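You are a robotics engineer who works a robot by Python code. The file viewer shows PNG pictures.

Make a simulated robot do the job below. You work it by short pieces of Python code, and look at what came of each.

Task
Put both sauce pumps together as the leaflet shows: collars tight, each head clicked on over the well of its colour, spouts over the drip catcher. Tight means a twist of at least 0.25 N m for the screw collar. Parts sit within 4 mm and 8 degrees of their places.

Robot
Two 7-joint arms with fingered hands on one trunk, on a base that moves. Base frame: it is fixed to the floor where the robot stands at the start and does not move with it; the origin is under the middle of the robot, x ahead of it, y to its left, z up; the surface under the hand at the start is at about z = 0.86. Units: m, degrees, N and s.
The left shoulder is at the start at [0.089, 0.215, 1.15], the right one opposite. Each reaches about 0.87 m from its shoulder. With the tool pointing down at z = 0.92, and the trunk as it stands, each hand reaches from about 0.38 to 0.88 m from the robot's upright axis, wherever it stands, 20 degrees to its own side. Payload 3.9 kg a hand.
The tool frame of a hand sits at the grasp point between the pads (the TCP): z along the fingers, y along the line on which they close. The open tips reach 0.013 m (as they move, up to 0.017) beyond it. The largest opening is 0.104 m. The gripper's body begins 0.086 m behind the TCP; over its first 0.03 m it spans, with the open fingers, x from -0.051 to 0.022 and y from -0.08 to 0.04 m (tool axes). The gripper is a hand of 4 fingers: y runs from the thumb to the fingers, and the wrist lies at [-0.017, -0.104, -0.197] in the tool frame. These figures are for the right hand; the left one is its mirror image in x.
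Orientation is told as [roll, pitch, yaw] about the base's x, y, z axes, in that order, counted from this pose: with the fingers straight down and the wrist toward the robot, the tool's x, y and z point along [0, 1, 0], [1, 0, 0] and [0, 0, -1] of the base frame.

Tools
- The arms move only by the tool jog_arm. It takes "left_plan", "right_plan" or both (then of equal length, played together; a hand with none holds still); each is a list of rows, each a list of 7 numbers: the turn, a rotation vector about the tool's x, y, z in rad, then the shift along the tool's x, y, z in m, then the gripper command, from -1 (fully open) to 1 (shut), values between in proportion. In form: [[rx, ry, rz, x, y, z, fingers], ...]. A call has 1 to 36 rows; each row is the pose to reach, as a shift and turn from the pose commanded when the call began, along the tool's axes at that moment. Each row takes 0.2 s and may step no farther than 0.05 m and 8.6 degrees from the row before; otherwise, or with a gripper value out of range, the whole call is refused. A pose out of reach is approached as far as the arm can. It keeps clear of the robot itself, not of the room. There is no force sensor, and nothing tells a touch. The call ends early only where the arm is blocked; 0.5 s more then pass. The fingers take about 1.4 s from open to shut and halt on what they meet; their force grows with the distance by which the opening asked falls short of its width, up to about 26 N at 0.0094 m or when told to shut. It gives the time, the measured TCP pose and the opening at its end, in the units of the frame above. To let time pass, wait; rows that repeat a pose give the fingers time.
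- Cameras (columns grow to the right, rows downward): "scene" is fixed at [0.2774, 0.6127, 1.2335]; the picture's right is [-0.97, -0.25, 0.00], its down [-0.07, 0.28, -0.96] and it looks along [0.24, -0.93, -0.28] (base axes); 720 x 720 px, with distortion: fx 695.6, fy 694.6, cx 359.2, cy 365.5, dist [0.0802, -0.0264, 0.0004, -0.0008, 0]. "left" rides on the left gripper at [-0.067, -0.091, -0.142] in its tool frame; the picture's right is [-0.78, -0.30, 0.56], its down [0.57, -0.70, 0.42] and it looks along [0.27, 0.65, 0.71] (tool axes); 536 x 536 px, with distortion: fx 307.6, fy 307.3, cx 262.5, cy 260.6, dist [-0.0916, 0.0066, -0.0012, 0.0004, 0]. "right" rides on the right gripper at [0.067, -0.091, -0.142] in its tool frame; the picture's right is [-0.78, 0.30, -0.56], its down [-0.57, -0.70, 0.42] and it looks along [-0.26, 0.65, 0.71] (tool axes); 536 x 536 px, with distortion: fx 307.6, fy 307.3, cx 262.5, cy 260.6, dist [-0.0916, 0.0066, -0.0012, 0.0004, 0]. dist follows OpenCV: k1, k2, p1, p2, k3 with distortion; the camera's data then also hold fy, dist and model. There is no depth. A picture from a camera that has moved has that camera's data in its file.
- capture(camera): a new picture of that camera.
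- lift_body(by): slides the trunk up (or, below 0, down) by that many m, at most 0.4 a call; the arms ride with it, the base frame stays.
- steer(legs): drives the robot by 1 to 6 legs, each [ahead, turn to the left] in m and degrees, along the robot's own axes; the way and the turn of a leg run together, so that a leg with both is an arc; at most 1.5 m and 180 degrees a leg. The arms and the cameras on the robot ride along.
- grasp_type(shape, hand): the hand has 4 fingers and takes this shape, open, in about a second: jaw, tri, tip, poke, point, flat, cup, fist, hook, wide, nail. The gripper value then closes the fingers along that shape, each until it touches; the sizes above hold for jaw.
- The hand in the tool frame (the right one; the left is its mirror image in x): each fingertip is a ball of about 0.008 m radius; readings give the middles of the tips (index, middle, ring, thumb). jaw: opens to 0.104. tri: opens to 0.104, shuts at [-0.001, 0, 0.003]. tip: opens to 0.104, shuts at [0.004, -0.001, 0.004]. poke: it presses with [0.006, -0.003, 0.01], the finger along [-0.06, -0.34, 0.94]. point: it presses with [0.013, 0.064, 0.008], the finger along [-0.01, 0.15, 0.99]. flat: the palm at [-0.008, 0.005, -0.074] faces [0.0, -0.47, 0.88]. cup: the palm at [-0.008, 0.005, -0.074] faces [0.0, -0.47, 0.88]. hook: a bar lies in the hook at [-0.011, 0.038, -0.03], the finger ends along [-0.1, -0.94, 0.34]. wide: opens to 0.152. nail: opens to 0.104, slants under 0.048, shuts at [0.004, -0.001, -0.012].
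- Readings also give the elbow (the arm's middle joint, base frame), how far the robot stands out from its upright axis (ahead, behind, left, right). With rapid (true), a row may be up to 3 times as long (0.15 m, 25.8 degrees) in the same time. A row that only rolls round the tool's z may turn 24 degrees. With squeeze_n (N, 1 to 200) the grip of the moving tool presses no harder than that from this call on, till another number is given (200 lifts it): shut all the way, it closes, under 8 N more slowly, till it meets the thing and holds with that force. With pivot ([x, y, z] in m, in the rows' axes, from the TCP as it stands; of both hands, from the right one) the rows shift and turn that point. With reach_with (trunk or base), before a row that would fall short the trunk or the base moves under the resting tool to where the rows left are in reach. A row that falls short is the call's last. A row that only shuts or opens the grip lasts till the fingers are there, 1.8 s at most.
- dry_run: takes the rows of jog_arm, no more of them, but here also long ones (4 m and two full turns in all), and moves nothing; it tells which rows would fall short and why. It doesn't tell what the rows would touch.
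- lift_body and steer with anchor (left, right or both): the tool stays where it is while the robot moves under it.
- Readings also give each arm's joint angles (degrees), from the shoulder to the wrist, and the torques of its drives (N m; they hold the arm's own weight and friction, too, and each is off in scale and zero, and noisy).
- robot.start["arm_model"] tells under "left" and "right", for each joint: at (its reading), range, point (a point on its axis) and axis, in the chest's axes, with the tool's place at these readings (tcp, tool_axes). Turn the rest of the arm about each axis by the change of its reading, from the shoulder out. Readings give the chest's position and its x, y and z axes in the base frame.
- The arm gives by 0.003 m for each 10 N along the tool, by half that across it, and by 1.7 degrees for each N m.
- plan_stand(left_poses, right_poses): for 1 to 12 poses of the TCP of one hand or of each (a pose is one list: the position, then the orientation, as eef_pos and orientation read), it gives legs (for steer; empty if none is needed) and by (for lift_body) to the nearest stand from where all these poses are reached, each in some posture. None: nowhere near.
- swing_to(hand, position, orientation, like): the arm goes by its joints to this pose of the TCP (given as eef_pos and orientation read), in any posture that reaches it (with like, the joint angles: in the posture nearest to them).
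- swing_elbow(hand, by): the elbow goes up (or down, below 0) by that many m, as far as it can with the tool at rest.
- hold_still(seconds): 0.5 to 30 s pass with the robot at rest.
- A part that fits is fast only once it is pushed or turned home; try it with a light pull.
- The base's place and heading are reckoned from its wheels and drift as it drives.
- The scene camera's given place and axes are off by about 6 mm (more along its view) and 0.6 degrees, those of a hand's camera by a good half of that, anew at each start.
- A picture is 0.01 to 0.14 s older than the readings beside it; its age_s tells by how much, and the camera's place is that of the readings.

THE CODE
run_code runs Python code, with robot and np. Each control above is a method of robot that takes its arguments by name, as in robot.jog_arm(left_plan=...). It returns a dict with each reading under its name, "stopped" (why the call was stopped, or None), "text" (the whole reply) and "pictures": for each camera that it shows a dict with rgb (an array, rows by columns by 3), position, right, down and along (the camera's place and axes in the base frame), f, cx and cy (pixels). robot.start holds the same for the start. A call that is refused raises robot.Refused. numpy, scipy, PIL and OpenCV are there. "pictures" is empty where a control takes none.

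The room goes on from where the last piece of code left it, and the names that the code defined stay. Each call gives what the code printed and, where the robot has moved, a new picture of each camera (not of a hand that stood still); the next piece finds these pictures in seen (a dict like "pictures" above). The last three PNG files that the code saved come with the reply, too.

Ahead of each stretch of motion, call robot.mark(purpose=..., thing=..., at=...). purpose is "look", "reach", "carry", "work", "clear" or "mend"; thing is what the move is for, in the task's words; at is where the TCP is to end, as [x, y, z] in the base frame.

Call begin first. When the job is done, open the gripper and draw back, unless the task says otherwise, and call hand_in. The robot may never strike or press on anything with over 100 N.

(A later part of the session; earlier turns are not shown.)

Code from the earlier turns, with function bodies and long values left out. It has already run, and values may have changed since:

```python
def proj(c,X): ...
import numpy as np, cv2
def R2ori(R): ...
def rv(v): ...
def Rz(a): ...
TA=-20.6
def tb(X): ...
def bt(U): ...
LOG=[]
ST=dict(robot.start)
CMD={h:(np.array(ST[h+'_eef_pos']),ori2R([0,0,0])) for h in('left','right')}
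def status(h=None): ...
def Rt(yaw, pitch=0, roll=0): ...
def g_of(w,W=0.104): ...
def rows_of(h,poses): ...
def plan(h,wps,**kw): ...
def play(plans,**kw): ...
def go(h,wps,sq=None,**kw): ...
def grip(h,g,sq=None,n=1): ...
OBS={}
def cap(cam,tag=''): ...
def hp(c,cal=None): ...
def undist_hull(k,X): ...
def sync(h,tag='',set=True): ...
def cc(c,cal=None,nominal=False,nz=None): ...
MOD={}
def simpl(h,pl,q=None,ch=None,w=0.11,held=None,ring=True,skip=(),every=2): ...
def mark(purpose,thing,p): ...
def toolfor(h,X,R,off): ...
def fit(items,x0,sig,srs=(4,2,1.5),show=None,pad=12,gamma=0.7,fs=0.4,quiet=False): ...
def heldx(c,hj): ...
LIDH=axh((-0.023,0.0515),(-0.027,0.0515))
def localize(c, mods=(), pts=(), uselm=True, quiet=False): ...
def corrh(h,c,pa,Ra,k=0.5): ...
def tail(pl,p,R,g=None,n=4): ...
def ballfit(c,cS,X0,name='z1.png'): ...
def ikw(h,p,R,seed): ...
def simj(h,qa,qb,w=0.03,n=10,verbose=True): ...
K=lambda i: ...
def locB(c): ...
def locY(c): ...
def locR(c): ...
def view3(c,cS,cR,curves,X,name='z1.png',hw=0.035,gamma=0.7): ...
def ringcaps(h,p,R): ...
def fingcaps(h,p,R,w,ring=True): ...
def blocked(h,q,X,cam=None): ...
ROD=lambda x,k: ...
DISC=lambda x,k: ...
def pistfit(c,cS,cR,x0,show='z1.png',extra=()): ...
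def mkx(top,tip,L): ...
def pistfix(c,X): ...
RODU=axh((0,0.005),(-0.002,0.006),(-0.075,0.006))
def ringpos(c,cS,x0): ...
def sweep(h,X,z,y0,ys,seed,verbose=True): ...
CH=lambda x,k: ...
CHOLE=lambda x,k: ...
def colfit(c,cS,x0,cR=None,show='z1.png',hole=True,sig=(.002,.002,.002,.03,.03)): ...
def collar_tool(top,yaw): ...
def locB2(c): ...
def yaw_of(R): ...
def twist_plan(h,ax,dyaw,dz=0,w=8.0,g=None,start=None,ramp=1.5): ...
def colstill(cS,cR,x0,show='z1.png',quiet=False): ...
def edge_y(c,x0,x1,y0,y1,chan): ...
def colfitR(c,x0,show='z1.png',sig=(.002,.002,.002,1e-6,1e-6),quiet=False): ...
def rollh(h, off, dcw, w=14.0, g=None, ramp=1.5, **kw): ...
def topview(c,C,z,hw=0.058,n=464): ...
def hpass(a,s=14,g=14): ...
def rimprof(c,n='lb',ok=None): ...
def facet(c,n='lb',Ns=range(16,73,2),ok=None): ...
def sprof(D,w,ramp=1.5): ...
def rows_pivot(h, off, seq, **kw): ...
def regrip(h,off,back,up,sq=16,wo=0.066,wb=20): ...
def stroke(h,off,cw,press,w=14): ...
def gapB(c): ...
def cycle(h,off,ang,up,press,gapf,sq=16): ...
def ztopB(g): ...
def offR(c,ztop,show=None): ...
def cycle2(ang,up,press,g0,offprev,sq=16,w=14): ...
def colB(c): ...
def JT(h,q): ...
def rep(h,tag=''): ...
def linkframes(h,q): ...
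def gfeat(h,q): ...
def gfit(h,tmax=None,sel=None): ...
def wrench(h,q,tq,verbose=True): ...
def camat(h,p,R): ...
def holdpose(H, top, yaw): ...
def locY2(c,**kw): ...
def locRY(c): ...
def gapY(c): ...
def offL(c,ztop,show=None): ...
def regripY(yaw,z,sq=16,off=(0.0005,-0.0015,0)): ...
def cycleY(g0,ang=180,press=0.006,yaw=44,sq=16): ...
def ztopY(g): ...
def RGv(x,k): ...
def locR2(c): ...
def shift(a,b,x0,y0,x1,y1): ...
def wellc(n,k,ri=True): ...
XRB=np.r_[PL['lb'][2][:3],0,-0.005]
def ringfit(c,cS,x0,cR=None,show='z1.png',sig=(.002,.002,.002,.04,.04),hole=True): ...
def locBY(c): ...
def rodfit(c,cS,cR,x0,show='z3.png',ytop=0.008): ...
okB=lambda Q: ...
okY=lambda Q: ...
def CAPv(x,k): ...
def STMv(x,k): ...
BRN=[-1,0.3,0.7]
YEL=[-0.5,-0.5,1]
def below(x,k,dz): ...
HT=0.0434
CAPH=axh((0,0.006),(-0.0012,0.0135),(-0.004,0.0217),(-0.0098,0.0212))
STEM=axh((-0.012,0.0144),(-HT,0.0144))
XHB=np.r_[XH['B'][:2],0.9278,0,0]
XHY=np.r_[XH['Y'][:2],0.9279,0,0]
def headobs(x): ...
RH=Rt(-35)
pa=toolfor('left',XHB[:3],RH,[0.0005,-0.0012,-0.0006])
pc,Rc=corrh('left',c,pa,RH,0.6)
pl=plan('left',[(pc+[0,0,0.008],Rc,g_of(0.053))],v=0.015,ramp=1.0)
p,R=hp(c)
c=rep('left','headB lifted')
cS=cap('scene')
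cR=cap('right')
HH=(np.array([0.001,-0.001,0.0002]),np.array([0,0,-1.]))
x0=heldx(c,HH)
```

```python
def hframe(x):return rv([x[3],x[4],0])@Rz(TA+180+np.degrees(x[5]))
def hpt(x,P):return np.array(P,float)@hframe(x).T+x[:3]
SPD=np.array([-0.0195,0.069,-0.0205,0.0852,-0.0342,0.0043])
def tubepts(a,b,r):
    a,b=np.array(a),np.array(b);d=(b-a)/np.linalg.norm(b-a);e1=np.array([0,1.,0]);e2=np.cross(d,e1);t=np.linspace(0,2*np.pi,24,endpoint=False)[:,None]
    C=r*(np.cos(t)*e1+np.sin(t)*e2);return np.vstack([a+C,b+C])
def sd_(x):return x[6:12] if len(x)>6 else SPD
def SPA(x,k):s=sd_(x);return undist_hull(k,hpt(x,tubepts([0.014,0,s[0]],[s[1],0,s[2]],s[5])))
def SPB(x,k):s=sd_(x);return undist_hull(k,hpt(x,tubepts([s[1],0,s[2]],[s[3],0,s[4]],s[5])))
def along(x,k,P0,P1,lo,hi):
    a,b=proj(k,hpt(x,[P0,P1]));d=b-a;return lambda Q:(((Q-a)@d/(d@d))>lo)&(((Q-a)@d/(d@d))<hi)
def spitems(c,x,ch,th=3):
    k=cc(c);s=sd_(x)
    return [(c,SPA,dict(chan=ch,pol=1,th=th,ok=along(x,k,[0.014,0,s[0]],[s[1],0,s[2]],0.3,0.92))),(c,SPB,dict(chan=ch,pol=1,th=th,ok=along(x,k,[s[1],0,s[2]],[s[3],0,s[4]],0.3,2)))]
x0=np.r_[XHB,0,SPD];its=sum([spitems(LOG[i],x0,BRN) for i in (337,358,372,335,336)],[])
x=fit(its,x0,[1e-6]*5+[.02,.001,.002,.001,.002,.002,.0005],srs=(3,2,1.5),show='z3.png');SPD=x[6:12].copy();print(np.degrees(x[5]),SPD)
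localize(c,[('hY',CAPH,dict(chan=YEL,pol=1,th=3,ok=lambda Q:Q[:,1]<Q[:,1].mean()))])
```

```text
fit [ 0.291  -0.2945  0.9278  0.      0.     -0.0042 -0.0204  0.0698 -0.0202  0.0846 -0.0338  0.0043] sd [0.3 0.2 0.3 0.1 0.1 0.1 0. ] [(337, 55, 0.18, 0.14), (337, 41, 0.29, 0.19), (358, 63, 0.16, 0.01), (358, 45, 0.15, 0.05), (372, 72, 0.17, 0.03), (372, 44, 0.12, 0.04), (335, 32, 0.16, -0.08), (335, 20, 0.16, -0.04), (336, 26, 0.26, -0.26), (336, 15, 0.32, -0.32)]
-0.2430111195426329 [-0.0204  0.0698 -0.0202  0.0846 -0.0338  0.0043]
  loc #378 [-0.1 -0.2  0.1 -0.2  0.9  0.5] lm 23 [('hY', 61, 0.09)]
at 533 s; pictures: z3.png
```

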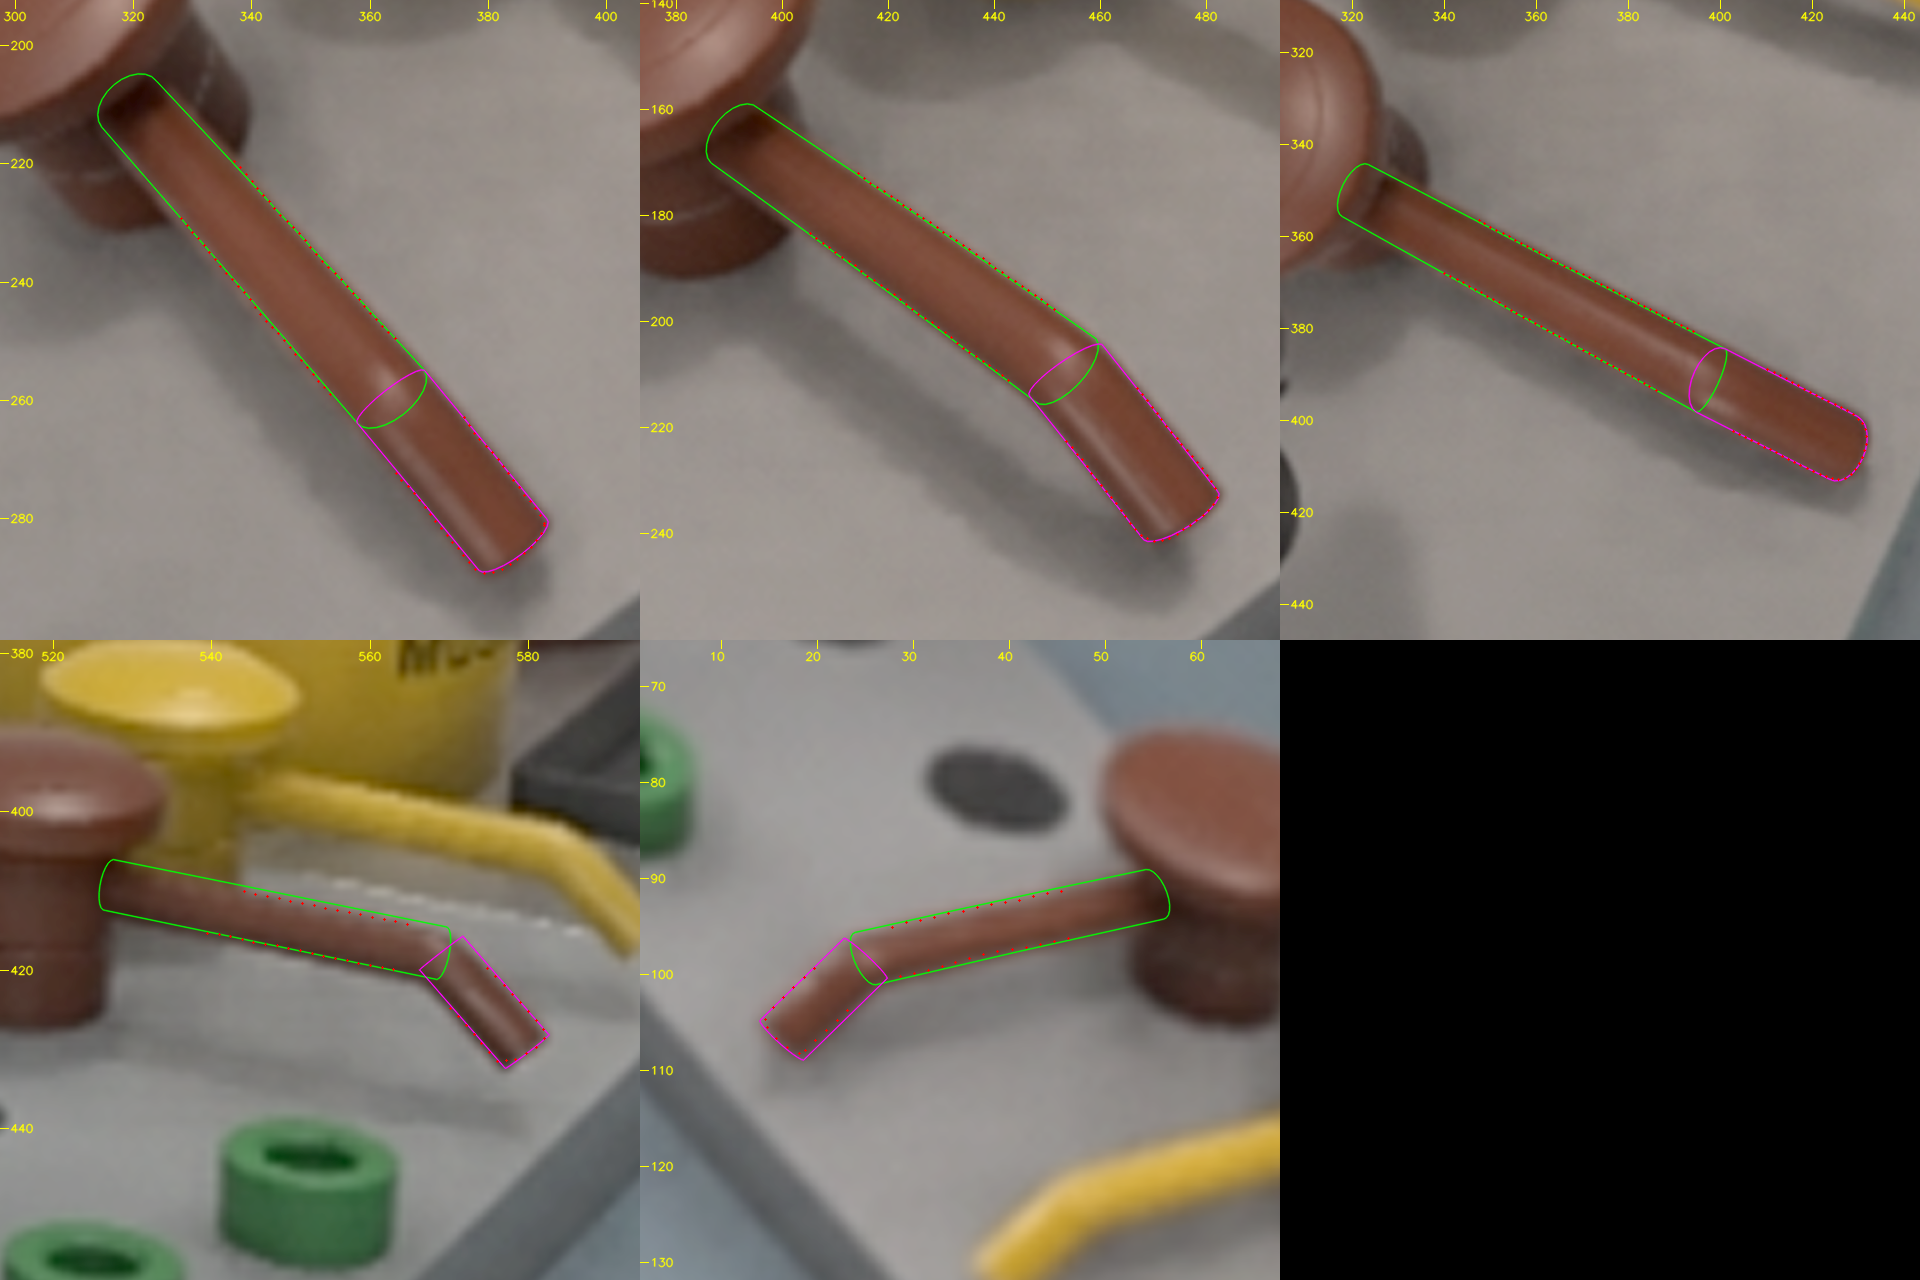

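```python
def headfit(c,cS,cR,x0,ch,show='z1.png',sig=(.002,.002,.002,.04,.04,.05),srs=(4,2,1.5),capfree=False,quiet=False):
    its=[]
    for c_ in (c,cS,cR):
        if c_ is None:continue
        k=cc(c_);its+=spitems(c_,x0,ch)
        if c_['cam']=='left' and not capfree:
            its.append((c_,CAPH,dict(chan=ch,pol=1,th=3,ok=lambda Q:(Q[:,0]>Q[:,0].mean()+8)&(Q[:,1]<Q[:,1].mean()-5))))
            its.append((c_,STEM,dict(chan=ch,pol=1,th=2,ok=lambda Q:(Q[:,0]>Q[:,0].max()-10)&(Q[:,1]<Q[:,1].mean()+6))))
        else:
            its.append((c_,STEM,dict(chan=ch,pol=1,th=2,ok=below(x0,k,0.031))))
            if capfree:
                bl=below(x0,k,0.009);its.append((c_,CAPH,dict(chan=ch,pol=1,th=3,ok=lambda Q,bl=bl:~bl(Q))))
    return fit(its,x0,list(sig),srs=srs,show=show,quiet=quiet)
def headin(c,x):
    p,R=hp(c);F=R.T@hframe(x);t=R.T@(x[:3]-p)
    print('  in hand top',np.round(t*1e3,1),'tilt',np.round(np.degrees(-F[:2,2]),2),'world tilt',np.round(np.degrees(x[3:5]),2),'spout dev %.2f'%np.degrees(x[5]),'bottom',np.round(tb(hpt(x,[0,0,-HT])),4));return t,F
def headx(c,H):
    p,R=hp(c);F=R@H[1];a=F[:,2];x=np.r_[p+R@H[0],-a[1],a[0],0];G=rv([x[3],x[4],0]).T@F;x[5]=np.radians((np.degrees(np.arctan2(G[1,0],G[0,0]))-TA-180+180)%360-180);return x
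x0=np.r_[heldx(c,HH),0]
xh=headfit(c,cS,cR,x0,BRN);HHB=headin(c,xh)
```

```text
fit [ 0.2913 -0.2915  0.9577 -0.0362 -0.0101 -0.0171] sd [0.1 0.1 0.1 2.3 1.6 0.7] [(378, 80, 0.13, 0.11), (378, 52, 0.11, 0.05), (378, 26, 0.23, -0.03), (378, 16, 0.18, -0.09), (379, 11, 0.2, -0.04), (379, 18, 0.21, 0.07), (380, 26, 0.15, -0.11), (380, 17, 0.45, -0.45), (380, 22, 0.24, -0.24)]
  in hand top [ 1.6 -2.2  1.1] tilt [-0.56  2.04] world tilt [-2.07 -0.58] spout dev -0.98 bottom [ 0.3762 -0.1717  0.9144]
at 533 s; pictures: z1.png
```

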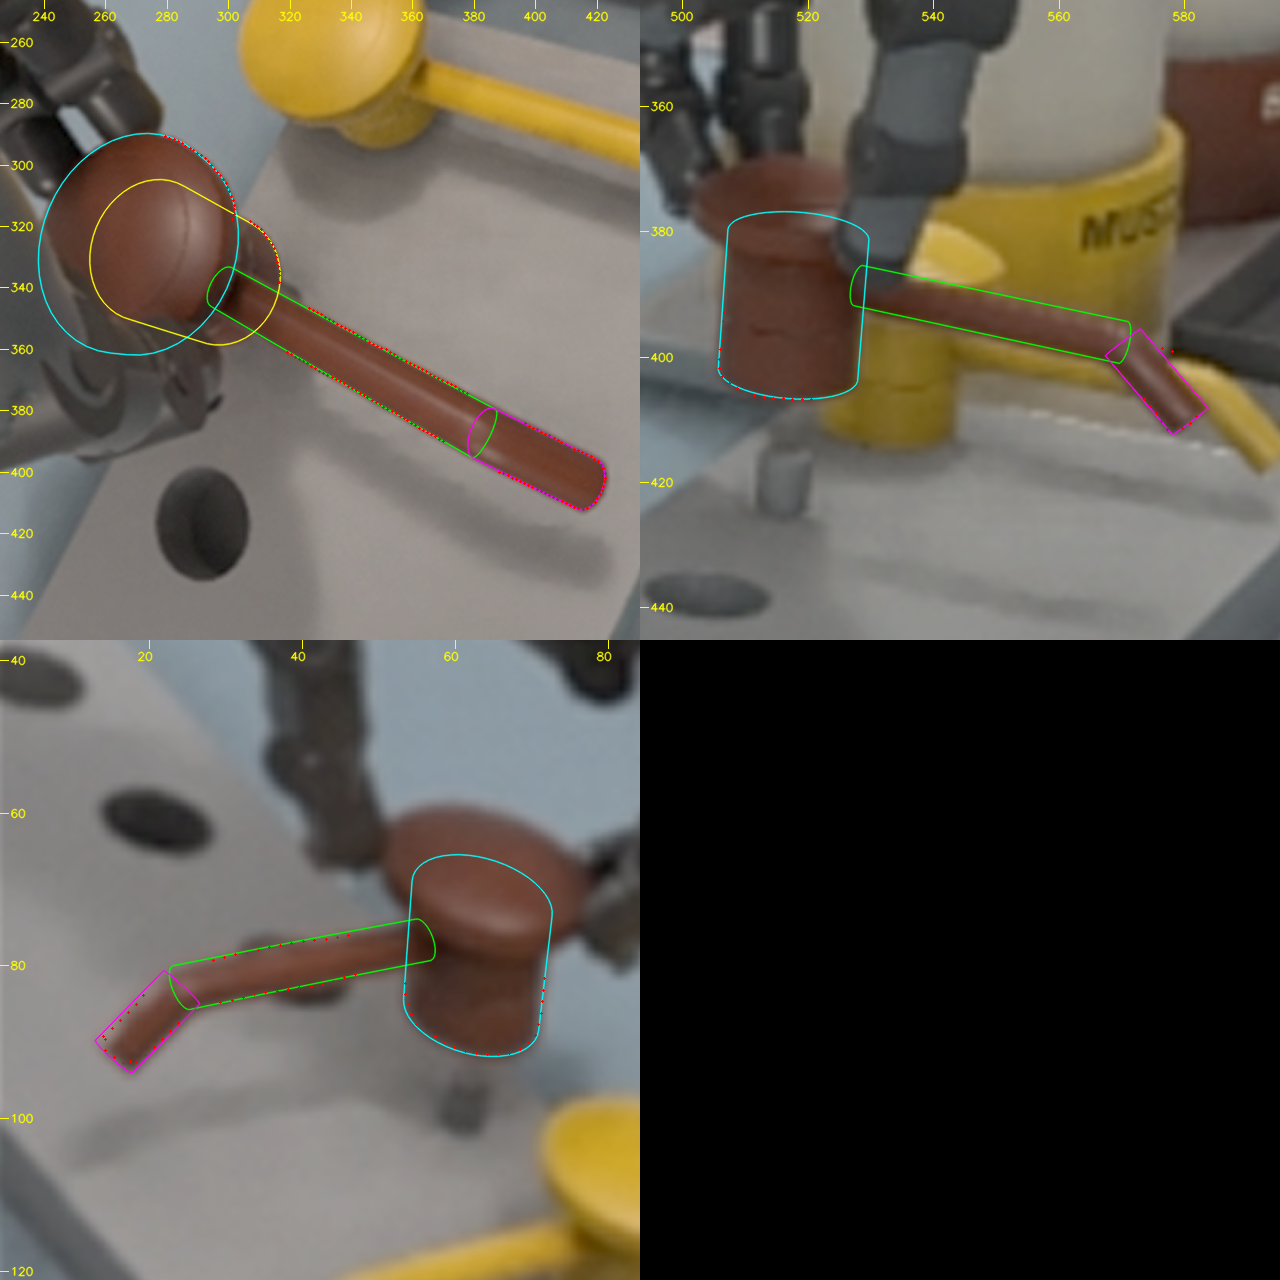

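```python
print([(k['i'],k['cam'],k['tag']) for k in LOG[355:358]])
locBY(LOG[355])
XRB=rodfit(None,LOG[356],LOG[357],np.r_[MOD['lb']['x'][:2],1.118,0,0],show=None);print(tb(XRB[:3]))
def headpose(H,top,dev=-0.4):
    F=Rz(TA+180+dev);R=F@H[1].T;return np.array(top)-R@H[0],R
ph,Rh=headpose(HHB,np.r_[XRB[:2],1.118+HT+0.008]);print(tb(ph),yaw_of(Rh),np.round(R2ori(Rh),1))
wps=[(bt([0.374,-0.178,1.05]),Rt(-35)),(bt([0.365,-0.26,1.19]),Rt(-35)),(bt([0.38,-0.41,1.198]),Rt(-35)),(ph+[0,0,0.016],Rh)]
pl=tail(plan('left',wps,v=0.035,blend=0.06,ramp=2.5),ph,Rh,n=4)
OBS.pop('headB')
q,st=simpl('left',pl,w=0.04,held=(0.0,0.03,0.022),ring=False,every=2)
r=robot.dry_run(left_plan=rows_of('left',pl));print(r['text'][:60])
if 'short' not in r['text']:
    play({'left':pl});status('left')
    c=sync('left','headB hover',set=False);cS=cap('scene');cR=cap('right')
```

```text
[(355, 'left', 'above B'), (356, 'scene', 'ringB done'), (357, 'right', 'ringB done')]
  loc #355 [ 1.8  0.5 -0.2  1.7  1.2 -1. ] lm 45 [('lb', 155, 0.22), ('ly', 117, 0.2)]
fit [ 0.2094 -0.6026  1.1182 -0.0002 -0.0043] sd [0.2 0.2 0.2 4.5 6.6] [(356, 51, 0.47, -0.41), (357, 55, 0.1, 0.08)]
[ 0.408  -0.4904  1.1182]
[ 0.4089 -0.4929  1.1704] -34.42061496982262 [  0.6   2.  -55. ]
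   [ 0.377 -0.174  0.963] [ 21.  52. -59. 112.  12. -53.  59.] 0.0001 [0.17 0.22 1.23] [(0.016, 'held', 'headY'), (0.029, 'fing', 'headY')]
   [ 0.375 -0.178  1.016] [ 23.  55. -56. 119.  18. -60.  58.] 0.0 [0.18 0.22 1.24] [(0.047, 'held', 'headY'), (0.078, 'fing', 'headY')]
   [ 0.372 -0.197  1.079] [ 29.  56. -53. 126.  24. -69.  58.] 0.0 [0.2  0.21 1.26] [(0.095, 'fing', 'lidY'), (0.095, 'held', 'lidY')]
   [ 0.368 -0.23   1.139] [ 37.  52. -51. 127.  30. -78.  59.] 0.0 [0.23 0.18 1.27] [(0.083, 'fing', 'rodY'), (0.088, 'fing', 'rodY')]
   [ 0.368 -0.275  1.18 ] [ 46.  45. -52. 123.  34. -85.  60.] 0.0 [0.25 0.13 1.28] [(0.064, 'held', 'rodY'), (0.066, 'fing', 'rodY')]
   [ 0.373 -0.337  1.194] [ 54.  35. -55. 113.  35. -87.  61.] 0.0 [0.27 0.07 1.29] [(0.033, 'held', 'rodY'), (0.062, 'fing', 'rodY')]
   [ 0.383 -0.404  1.195] [ 62.  25. -58.  98.  35. -84.  61.] 0.0 [0.27 0.01 1.3 ] [(0.046, 'held', 'rodY'), (0.072, 'held', 'rodB')]
   [ 0.4   -0.467  1.19 ] [ 70.  14. -60.  78.  37. -79.  59.] 0.0001 [ 0.26 -0.06  1.32] [(0.022, 'held', 'rodB'), (0.057, 'fing', 'rodB')]
   [ 0.409 -0.493  1.186] [ 74.   8. -61.  68.  39. -76.  57.] 0.0 [ 0.25 -0.09  1.34] [(0.015, 'held', 'rodB'), (0.058, 'fing', 'rodB')]
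   [ 0.409 -0.493  1.176] [ 73.   8. -61.  67.  38. -75.  57.] 0.0 [ 0.25 -0.09  1.33] [(0.005, 'held', 'rodB'), (0.047, 'thumbtip', 'rodB')]
   [ 0.409 -0.493  1.17 ] [ 73.   8. -62.  67.  38. -74.  57.] 0.0 [ 0.25 -0.09  1.33] [(-0.0, 'held', 'rodB'), (0.042, 'thumbtip', 'rodB')]
worst (-0.0, 'held', 'rodB', 20) emax 0.0001 q [ 73.   8. -62.  67.  38. -74.  57.]
every row is in reach
left fingertips at the last pose, as n
left p [ 0.2099 -0.6066  1.1707] tb [ 0.4099 -0.4939  1.1707] ori [0.7, 2.1, -54.7] w 0.0354 err mm [ 0.6 -1.3  0.3] deg [ 0.15 -0.08  0.17]
   q [72.9, 7.8, -61.6, 66.5, 38.0, -74.5, 57.1] elb [ 0.255 -0.084  1.33 ] tq [20.86, 1.43, 10.4, 3.56, -1.45, 0.56, 0.15]
   t 537.3 stopped None chest [-0.1751, -0.0557, 1.4023] [-0.1751, -0.056, -41.4]
left #381 true [ 0.2104 -0.6059  1.1728] tb [ 0.4101 -0.4932  1.1728] ori [  0.75   2.16 -55.01] err [ 1.  -0.7  2.4] [ 0.21 -0.08  0.01] w 0.0354
at 537 s; pictures: scene, left
```

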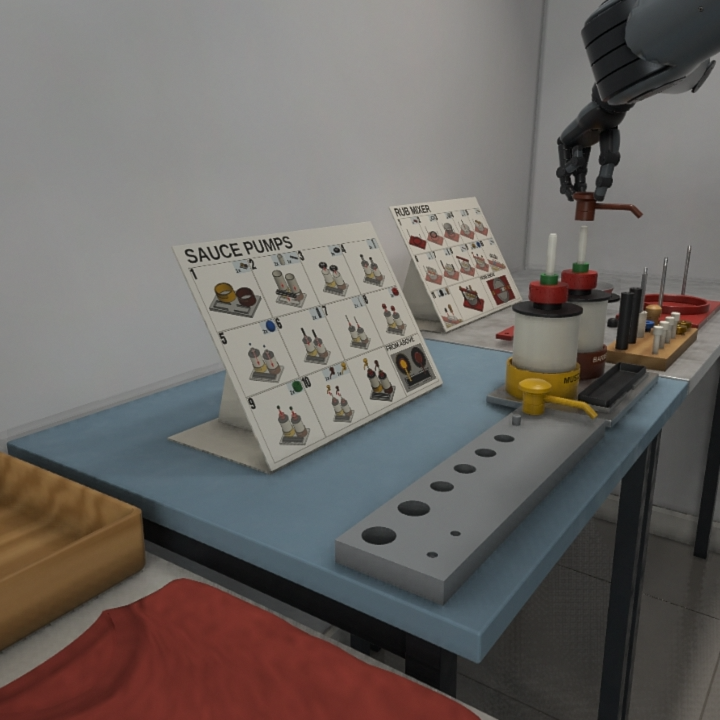

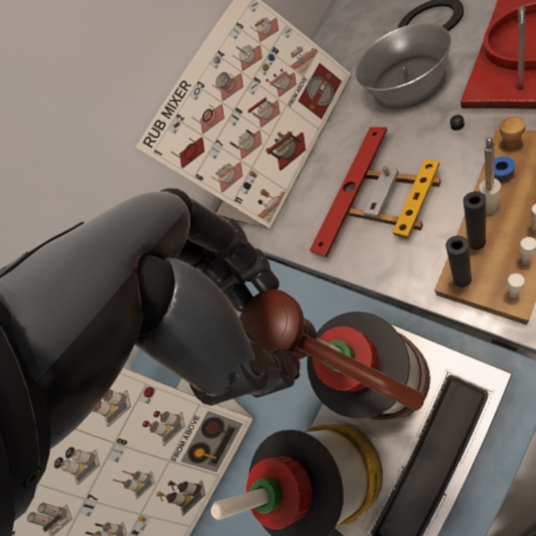

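```python
localize(c,[('lb',LIDH,dict(pol=1,ok=lambda Q:(Q[:,1]<345)|((Q[:,0]<385)&(Q[:,1]>385)))),('ly',LIDH,dict(pol=1,ok=lambda Q:Q[:,1]<470))],uselm=True);locR2(cR)
x0=headx(c,HHB);print(tb(x0[:3]))
xh=headfit(None,cS,cR,x0,BRN,sig=(.002,.002,.002,.012,.012,.015));H2=headin(c,xh)
xr=rodfit(None,cS,cR,XRB,show=None);print('rod',tb(xr[:3]))
view3(c,cS,cR,[(STEM,xh),(RODU,xr),(CAPH,xh)],np.r_[XRB[:2],1.13],name='z2.png',hw=0.04)
```

```text
loc #381 [-0.6  0.8 -3.8 -1.3 -5.4  1.1] lm 37 [('lb', 120, 0.33), ('ly', 87, 0.34)]
[ 0.4084 -0.49    1.168 ]
fit [ 0.2098 -0.6034  1.1719  0.0143 -0.0196  0.0178] sd [0.1 0.2 0.1 5.7 2.2 1.8] [(382, 30, 0.42, -0.19), (382, 14, 0.17, 0.03), (382, 20, 0.16, -0.11), (383, 20, 0.19, -0.17), (383, 18, 0.17, -0.17), (383, 22, 0.28, -0.14)]
  in hand top [ 0.9 -1.6 -2.8] tilt [0.43 1.9 ] world tilt [ 0.82 -1.13] spout dev 1.02 bottom [ 0.4092 -0.4901  1.1285]
fit [ 0.2106 -0.6025  1.1186 -0.0001  0.0095] sd [0.3 0.2 0.2 4.5 7.6] [(382, 48, 0.85, -0.85), (383, 51, 0.09, 0.07)]
rod [ 0.4091 -0.4898  1.1186]
at 537 s; pictures: z1.png, z2.png
```

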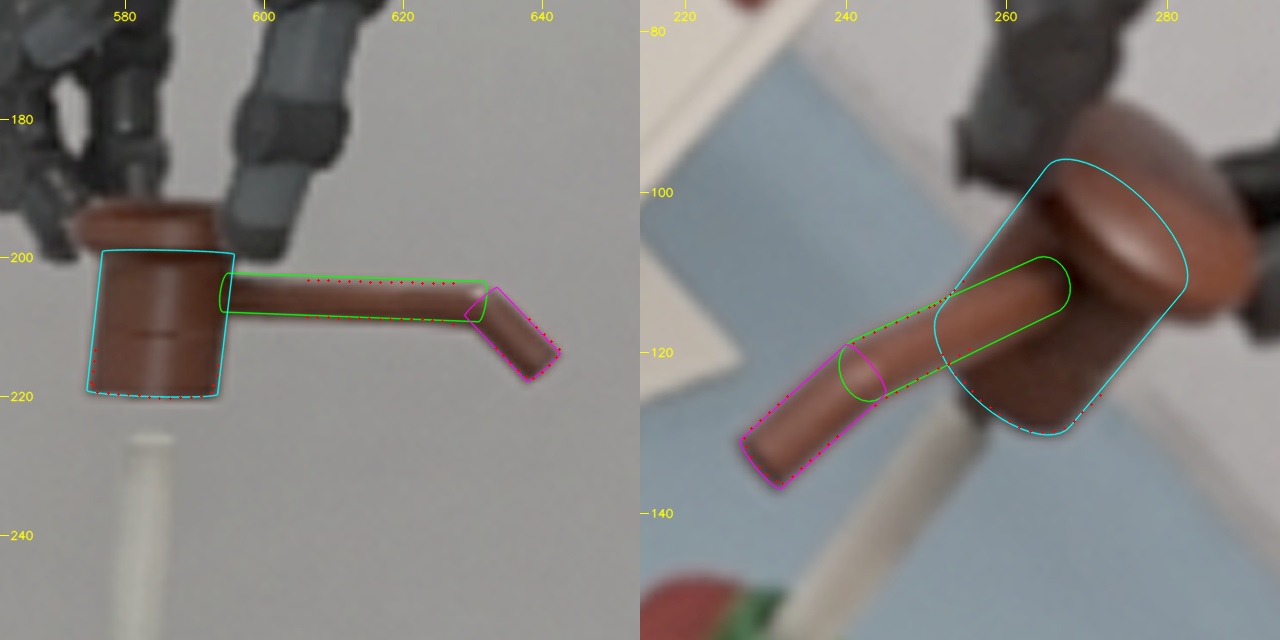

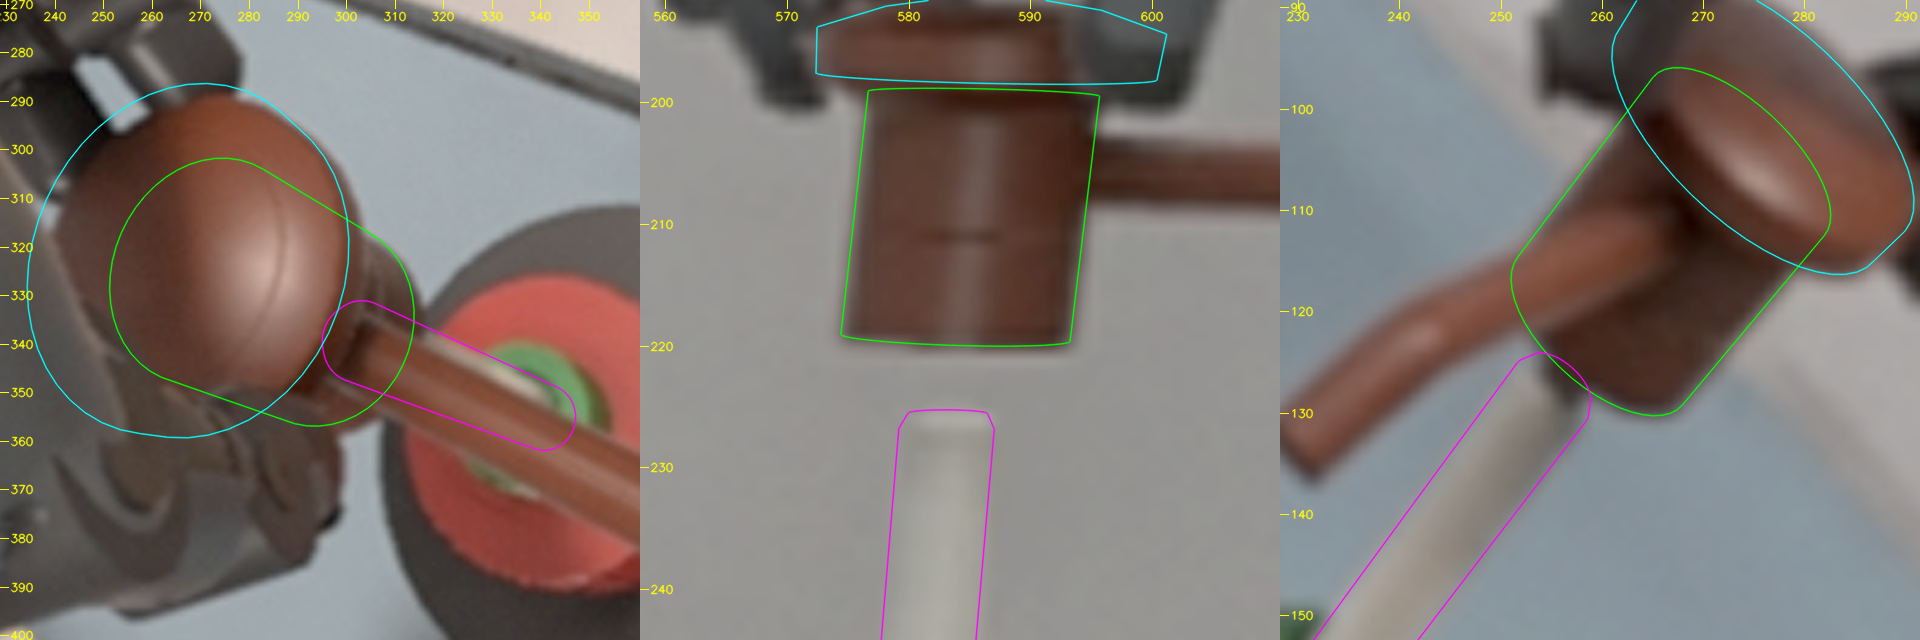

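```python
c['nz']=None;c.pop('nz')
def headstate(ch,x0,tag='',view=None,hw=0.06,capfree=False):
    c=rep('left',tag);w=wrench('left',ST['left_joint angles'],ST['left_joint torques']);cS=cap('scene');cR=cap('right');locR2(cR)
    x=headfit(None,cS,cR,x0,ch,sig=(.002,.002,.003,.02,.02,.03),show=None,quiet=True,capfree=capfree)
    print('   top',np.round(tb(x[:3]),4),'bottom',np.round(tb(hpt(x,[0,0,-HT])),4),'tilt',np.round(np.degrees(x[3:5]),1),'spout %.1f'%np.degrees(x[5]))
    if view:view3(c,cS,cR,[(STEM,x),(SPA,x)],x[:3]-[0,0,0.04],name=view,hw=hw)
    return c,x
cp,cRr=CMD['left']
go('left',[(cp+[0,0,-0.019],)],v=0.004,ramp=1.0)
xp=xh.copy();xp[2]-=0.019
c,x1=headstate(BRN,xp,'on rod','z2.png')
```

```text
on rod #384 err [-0.5  0.5 -0.5] [-1.   0.1  2.3] [ 0.13 -0.22 -0.04] cam [-0.04 -0.   -0.03] w 0.0359 tq [18.24, 1.48, 7.74, 2.69, -0.95, 0.09, 0.17] q [ 71.   7. -63.  66.  37. -73.  58.]
F [-0.2 -0.5  4.5] M [0.02 0.07] T -0.10 +- 0.09 res [ 1.5 -0.8 -0.7 -1.1  0.2 -0.2 -0. ]
   top [ 0.4079 -0.4898  1.1549] bottom [ 0.4081 -0.4892  1.1115] tilt [ 0.7 -0.5] spout 1.0
at 539 s; pictures: scene, left, z2.png
```

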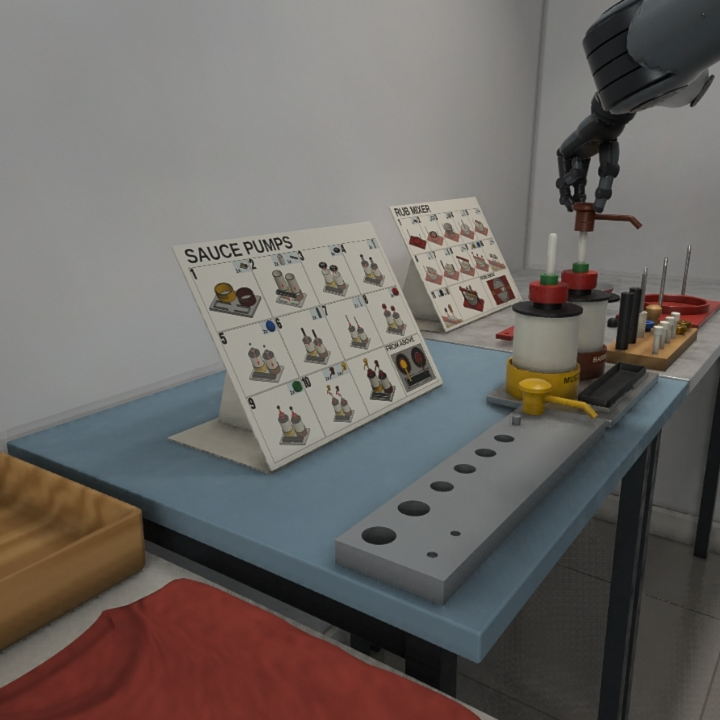

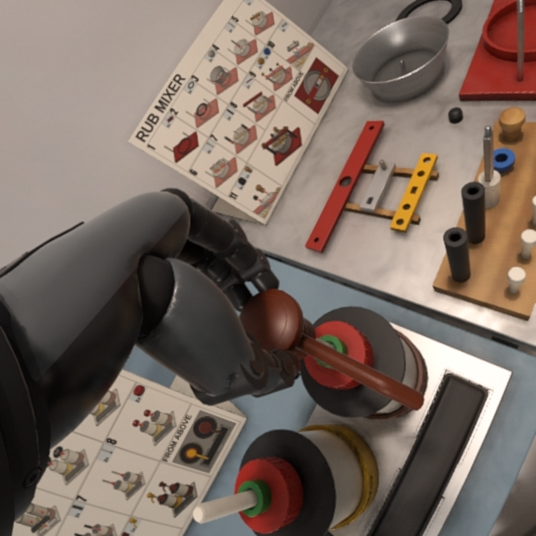

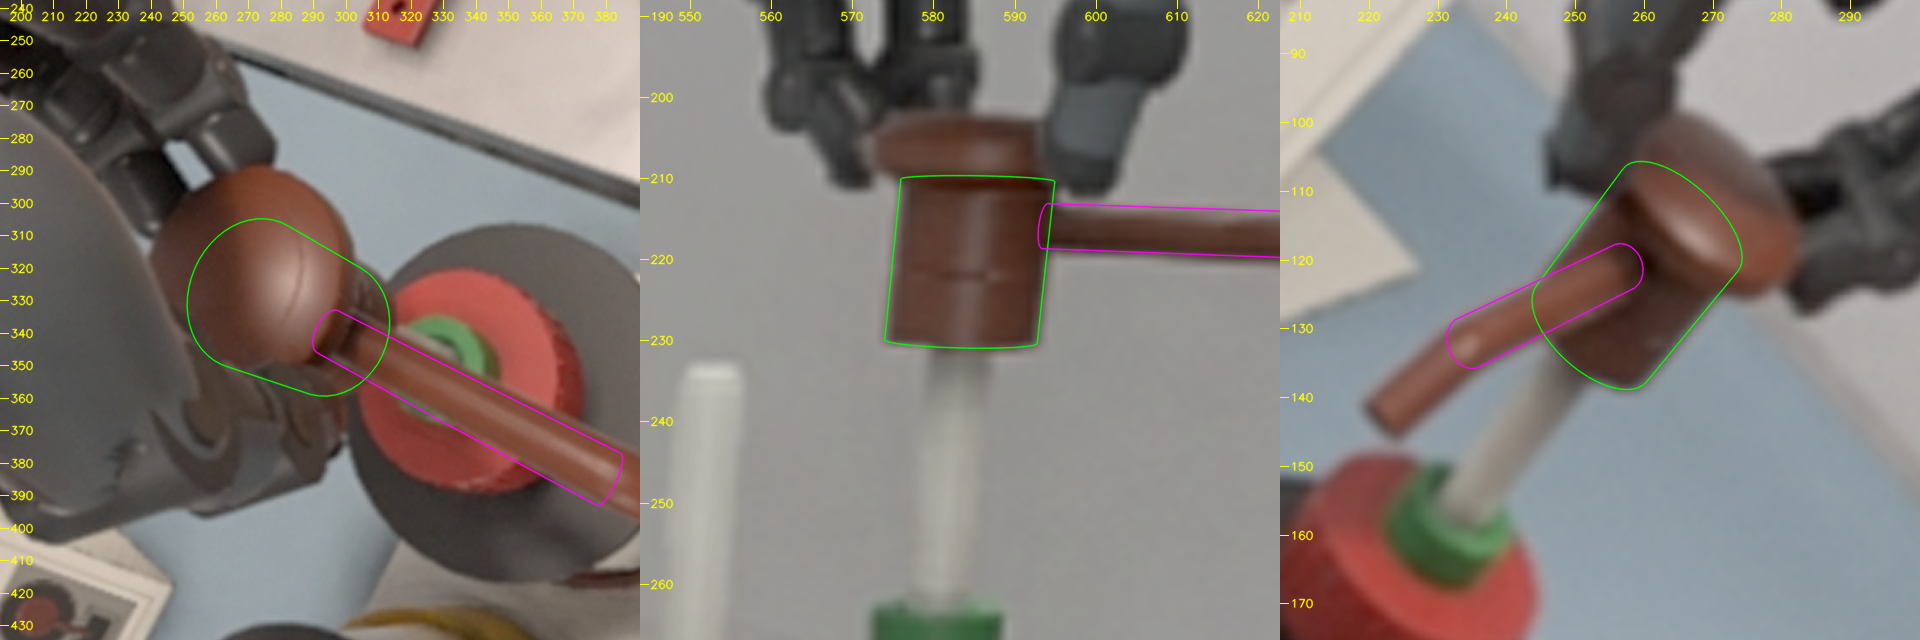

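```python
mark('work','brown head',np.r_[XRB[:2],1.11])
cp,cRr=CMD['left']
go('left',[(cp+bt([0.0003,0.0005,-0.015]),)],v=0.005,ramp=1.0,sq=18)
xp=x1.copy();xp[2]-=0.011
c,x2=headstate(BRN,xp,'press1','z2.png')
```

```text
press1 #387 err [-1.   1.4  8.7] [-1.2  0.5  7.9] [-0.39 -0.34 -0.03] cam [-0.36 -0.25 -0.01] w 0.0346 tq [11.21, 1.88, 3.4, 1.85, 0.44, -0.49, 0.1] q [ 71.   7. -63.  65.  36. -72.  58.]
F [-0.2 -0.8 15.1] M [-0.03 -0.03] T -0.08 +- 0.09 res [-0.1  1.3 -0.9  1.1  0.   0.2  0.1]
   top [ 0.4083 -0.49    1.1477] bottom [ 0.4079 -0.4897  1.1043] tilt [0.5 0.4] spout -0.3
at 540 s; pictures: scene, left, z2.png
```

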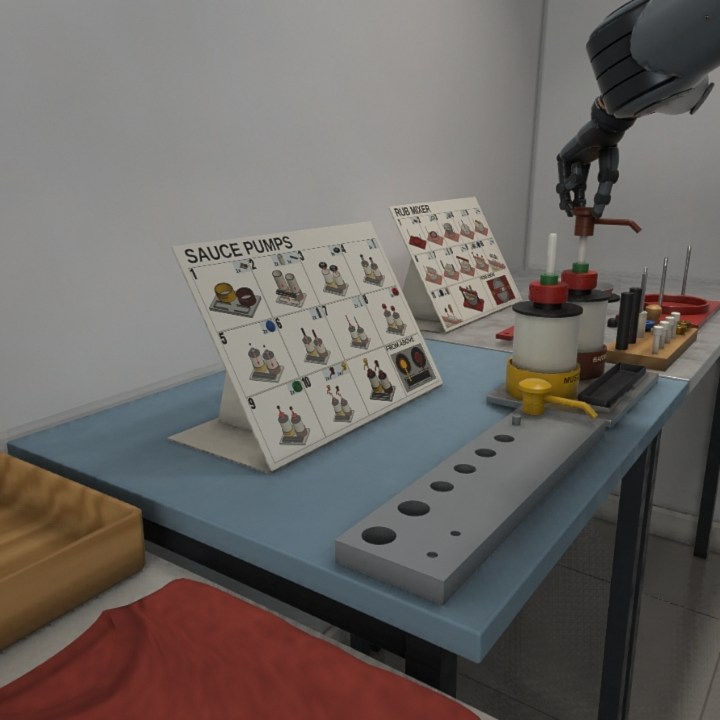

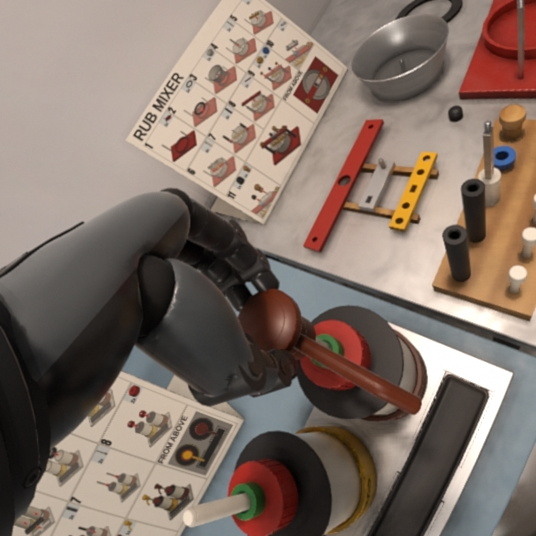

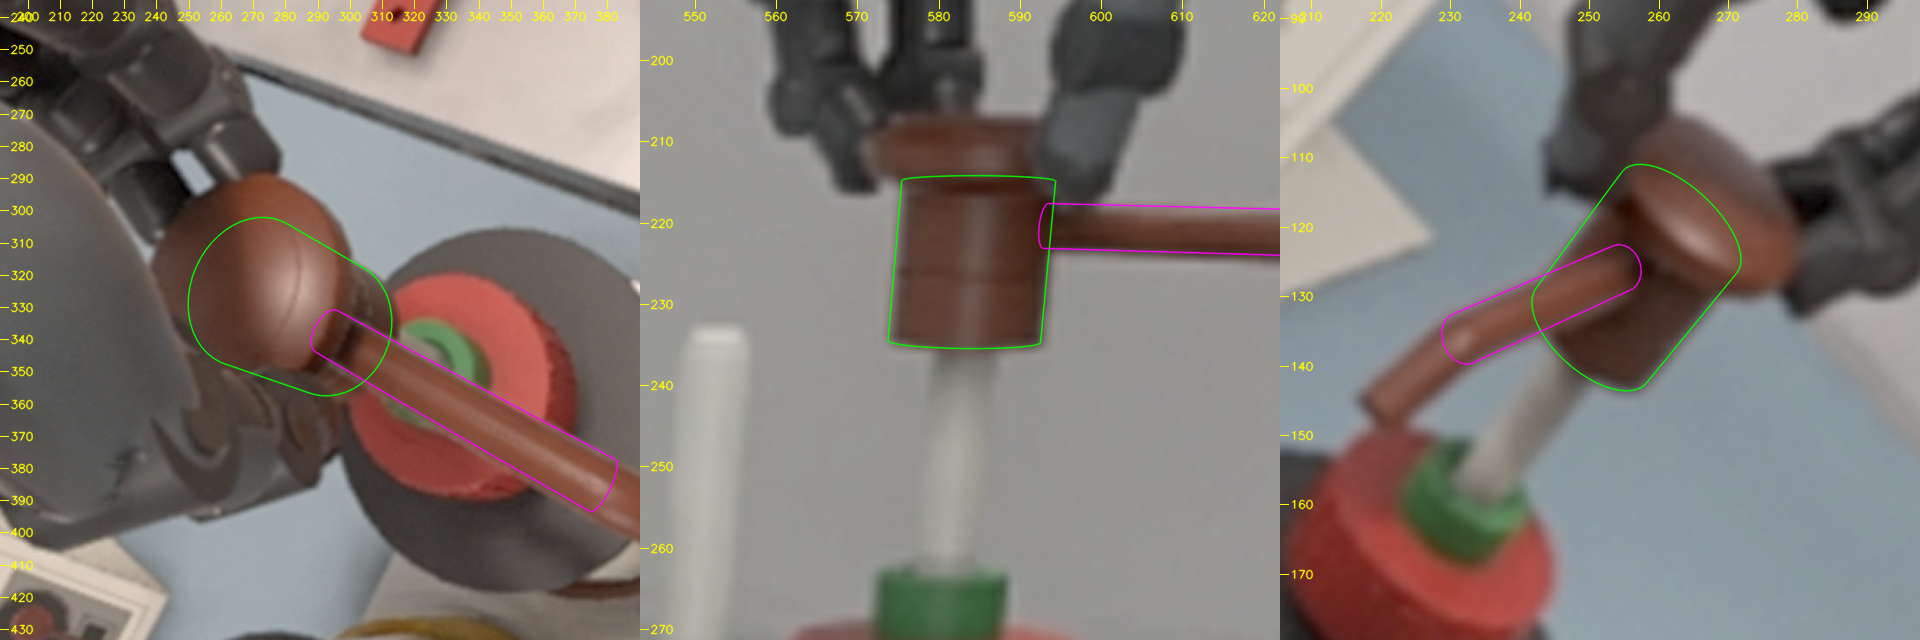

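```python
cp,cRr=CMD['left']
go('left',[(cp+[0,0,-0.006],)],v=0.003,ramp=1.0,sq=22)
c,x3=headstate(BRN,x2,'press2','z2.png')
```

```text
press2 #390 err [-1.6  0.  13.4] [-1.4 -0.1 15.7] [-0.67 -0.29 -0.02] cam [-0.63 -0.43 -0.03] w 0.0338 tq [6.66, 1.01, 0.12, -0.22, 1.89, -1.05, 0.02] q [ 71.   7. -63.  65.  36. -71.  58.]
F [-0.7 -0.8 24.6] M [ 0.06 -0.04] T -0.07 +- 0.09 res [ 1.   0.2 -0.  -0.6  0.6  0.1 -0. ]
   top [ 0.4072 -0.4899  1.1481] bottom [ 0.4077 -0.4907  1.1047] tilt [-1.2 -0.2] spout 0.5
at 541 s; pictures: scene, z2.png
```

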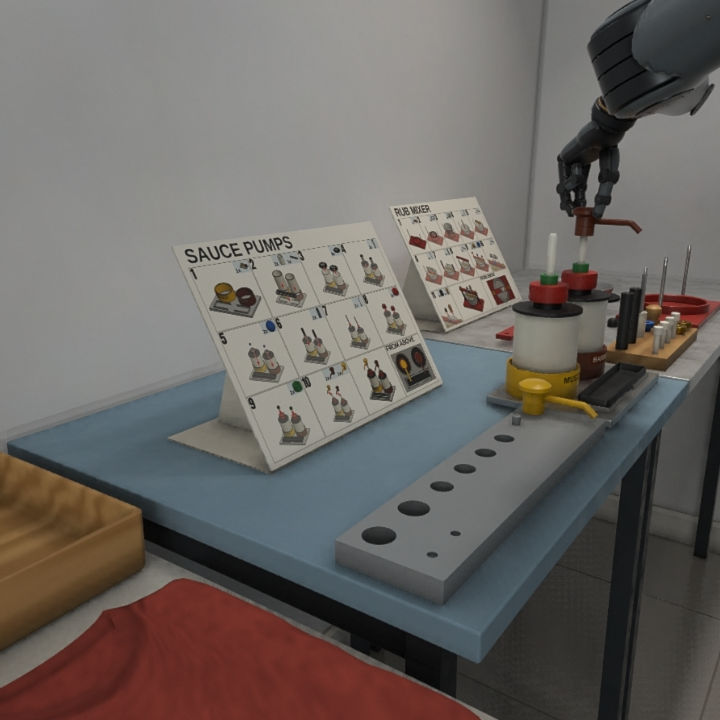

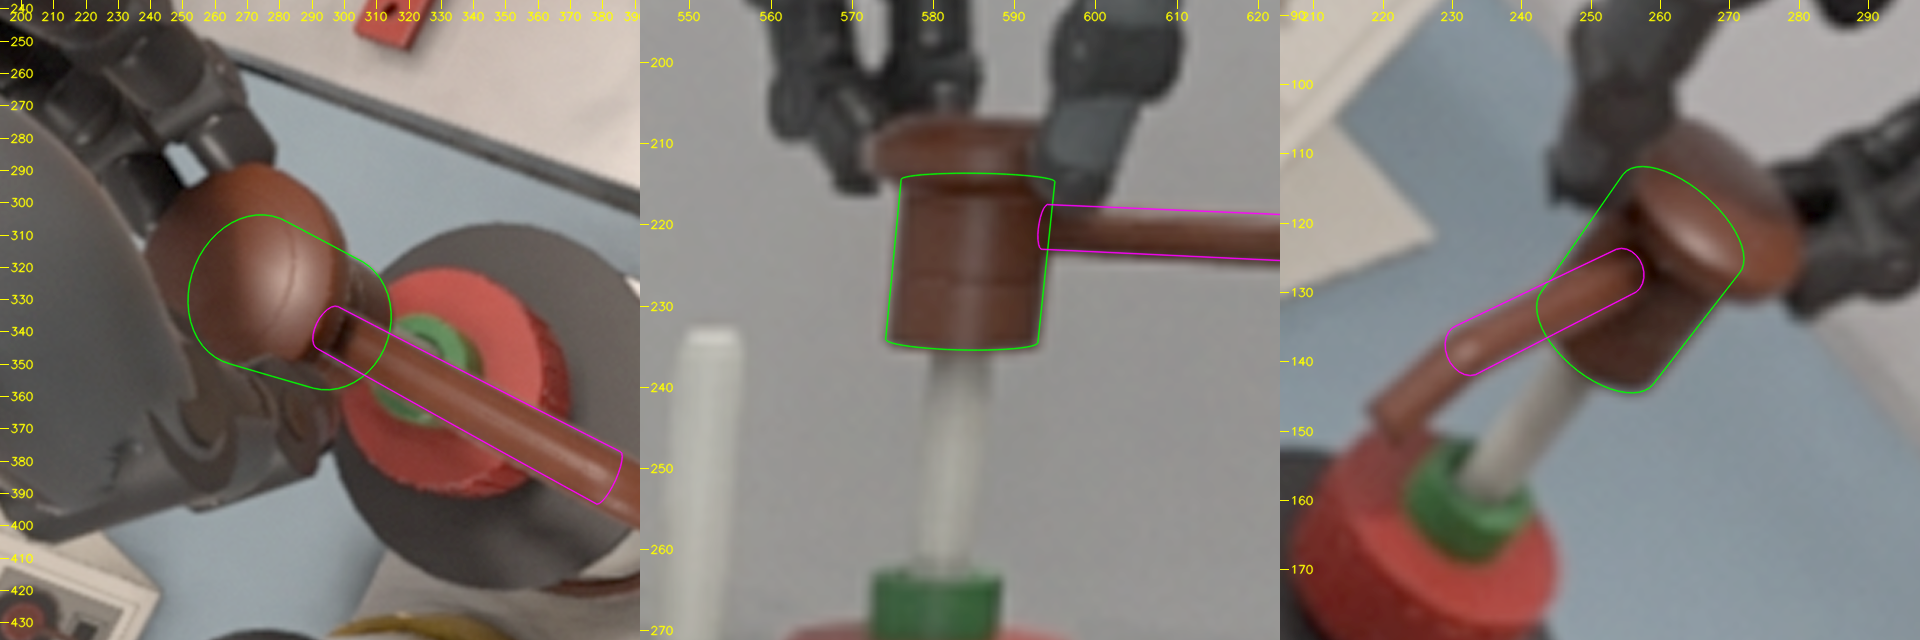

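```python
import inspect
c0=sync('left','pre-pull',set=False)
w=wrench('left',ST['left_joint angles'],ST['left_joint torques'])
pT,RT=hp(c0)
p0=CMD['left'][0].copy();R0=CMD['left'][1].copy()
print(pT-p0)
pz=p0+[0,0,0.0145]
mark('work','brown head: light pull check',pz+[0,0,0.012])
r=go('left',[(pz+[0,0,0.012],)],v=0.03)
c,x4=headstate(BRN,x3+[0,0,0.010,0,0,0],'pull12',view='z1.png',hw=0.09)
```

```text
left #393 true [ 0.2084 -0.605   1.1461] tb [ 0.4079 -0.493   1.1461] ori [  0.56   1.27 -55.05] err [-1.4 -0.1 15.7] [-0.63 -0.43 -0.03] w 0.0338
F [-0.7 -0.8 24.6] M [ 0.06 -0.04] T -0.07 +- 0.09 res [ 1.   0.2 -0.  -0.6  0.6  0.1 -0. ]
[-0.0014 -0.0001  0.0157]
pull12 #394 err [-0.1 -0.2  0.4] [ 0.3 -0.9  0. ] [  1.72   1.47 -54.96] cam [0.22 0.03 0.08] w 0.0327 tq [20.28, 1.97, 9.72, 3.42, -1.59, 0.52, 0.24] q [ 72.   7. -62.  66.  37. -74.  57.]
F [-0.2  0.7  0.4] M [0.02 0.02] T -0.08 +- 0.09 res [ 0.9 -0.3 -0.3 -0.6  0.2 -0.  -0. ]
   top [ 0.4093 -0.4903  1.1585] bottom [ 0.4091 -0.4904  1.1151] tilt [0.  0.3] spout 0.3
at 543 s; pictures: scene, right, left, z1.png
```

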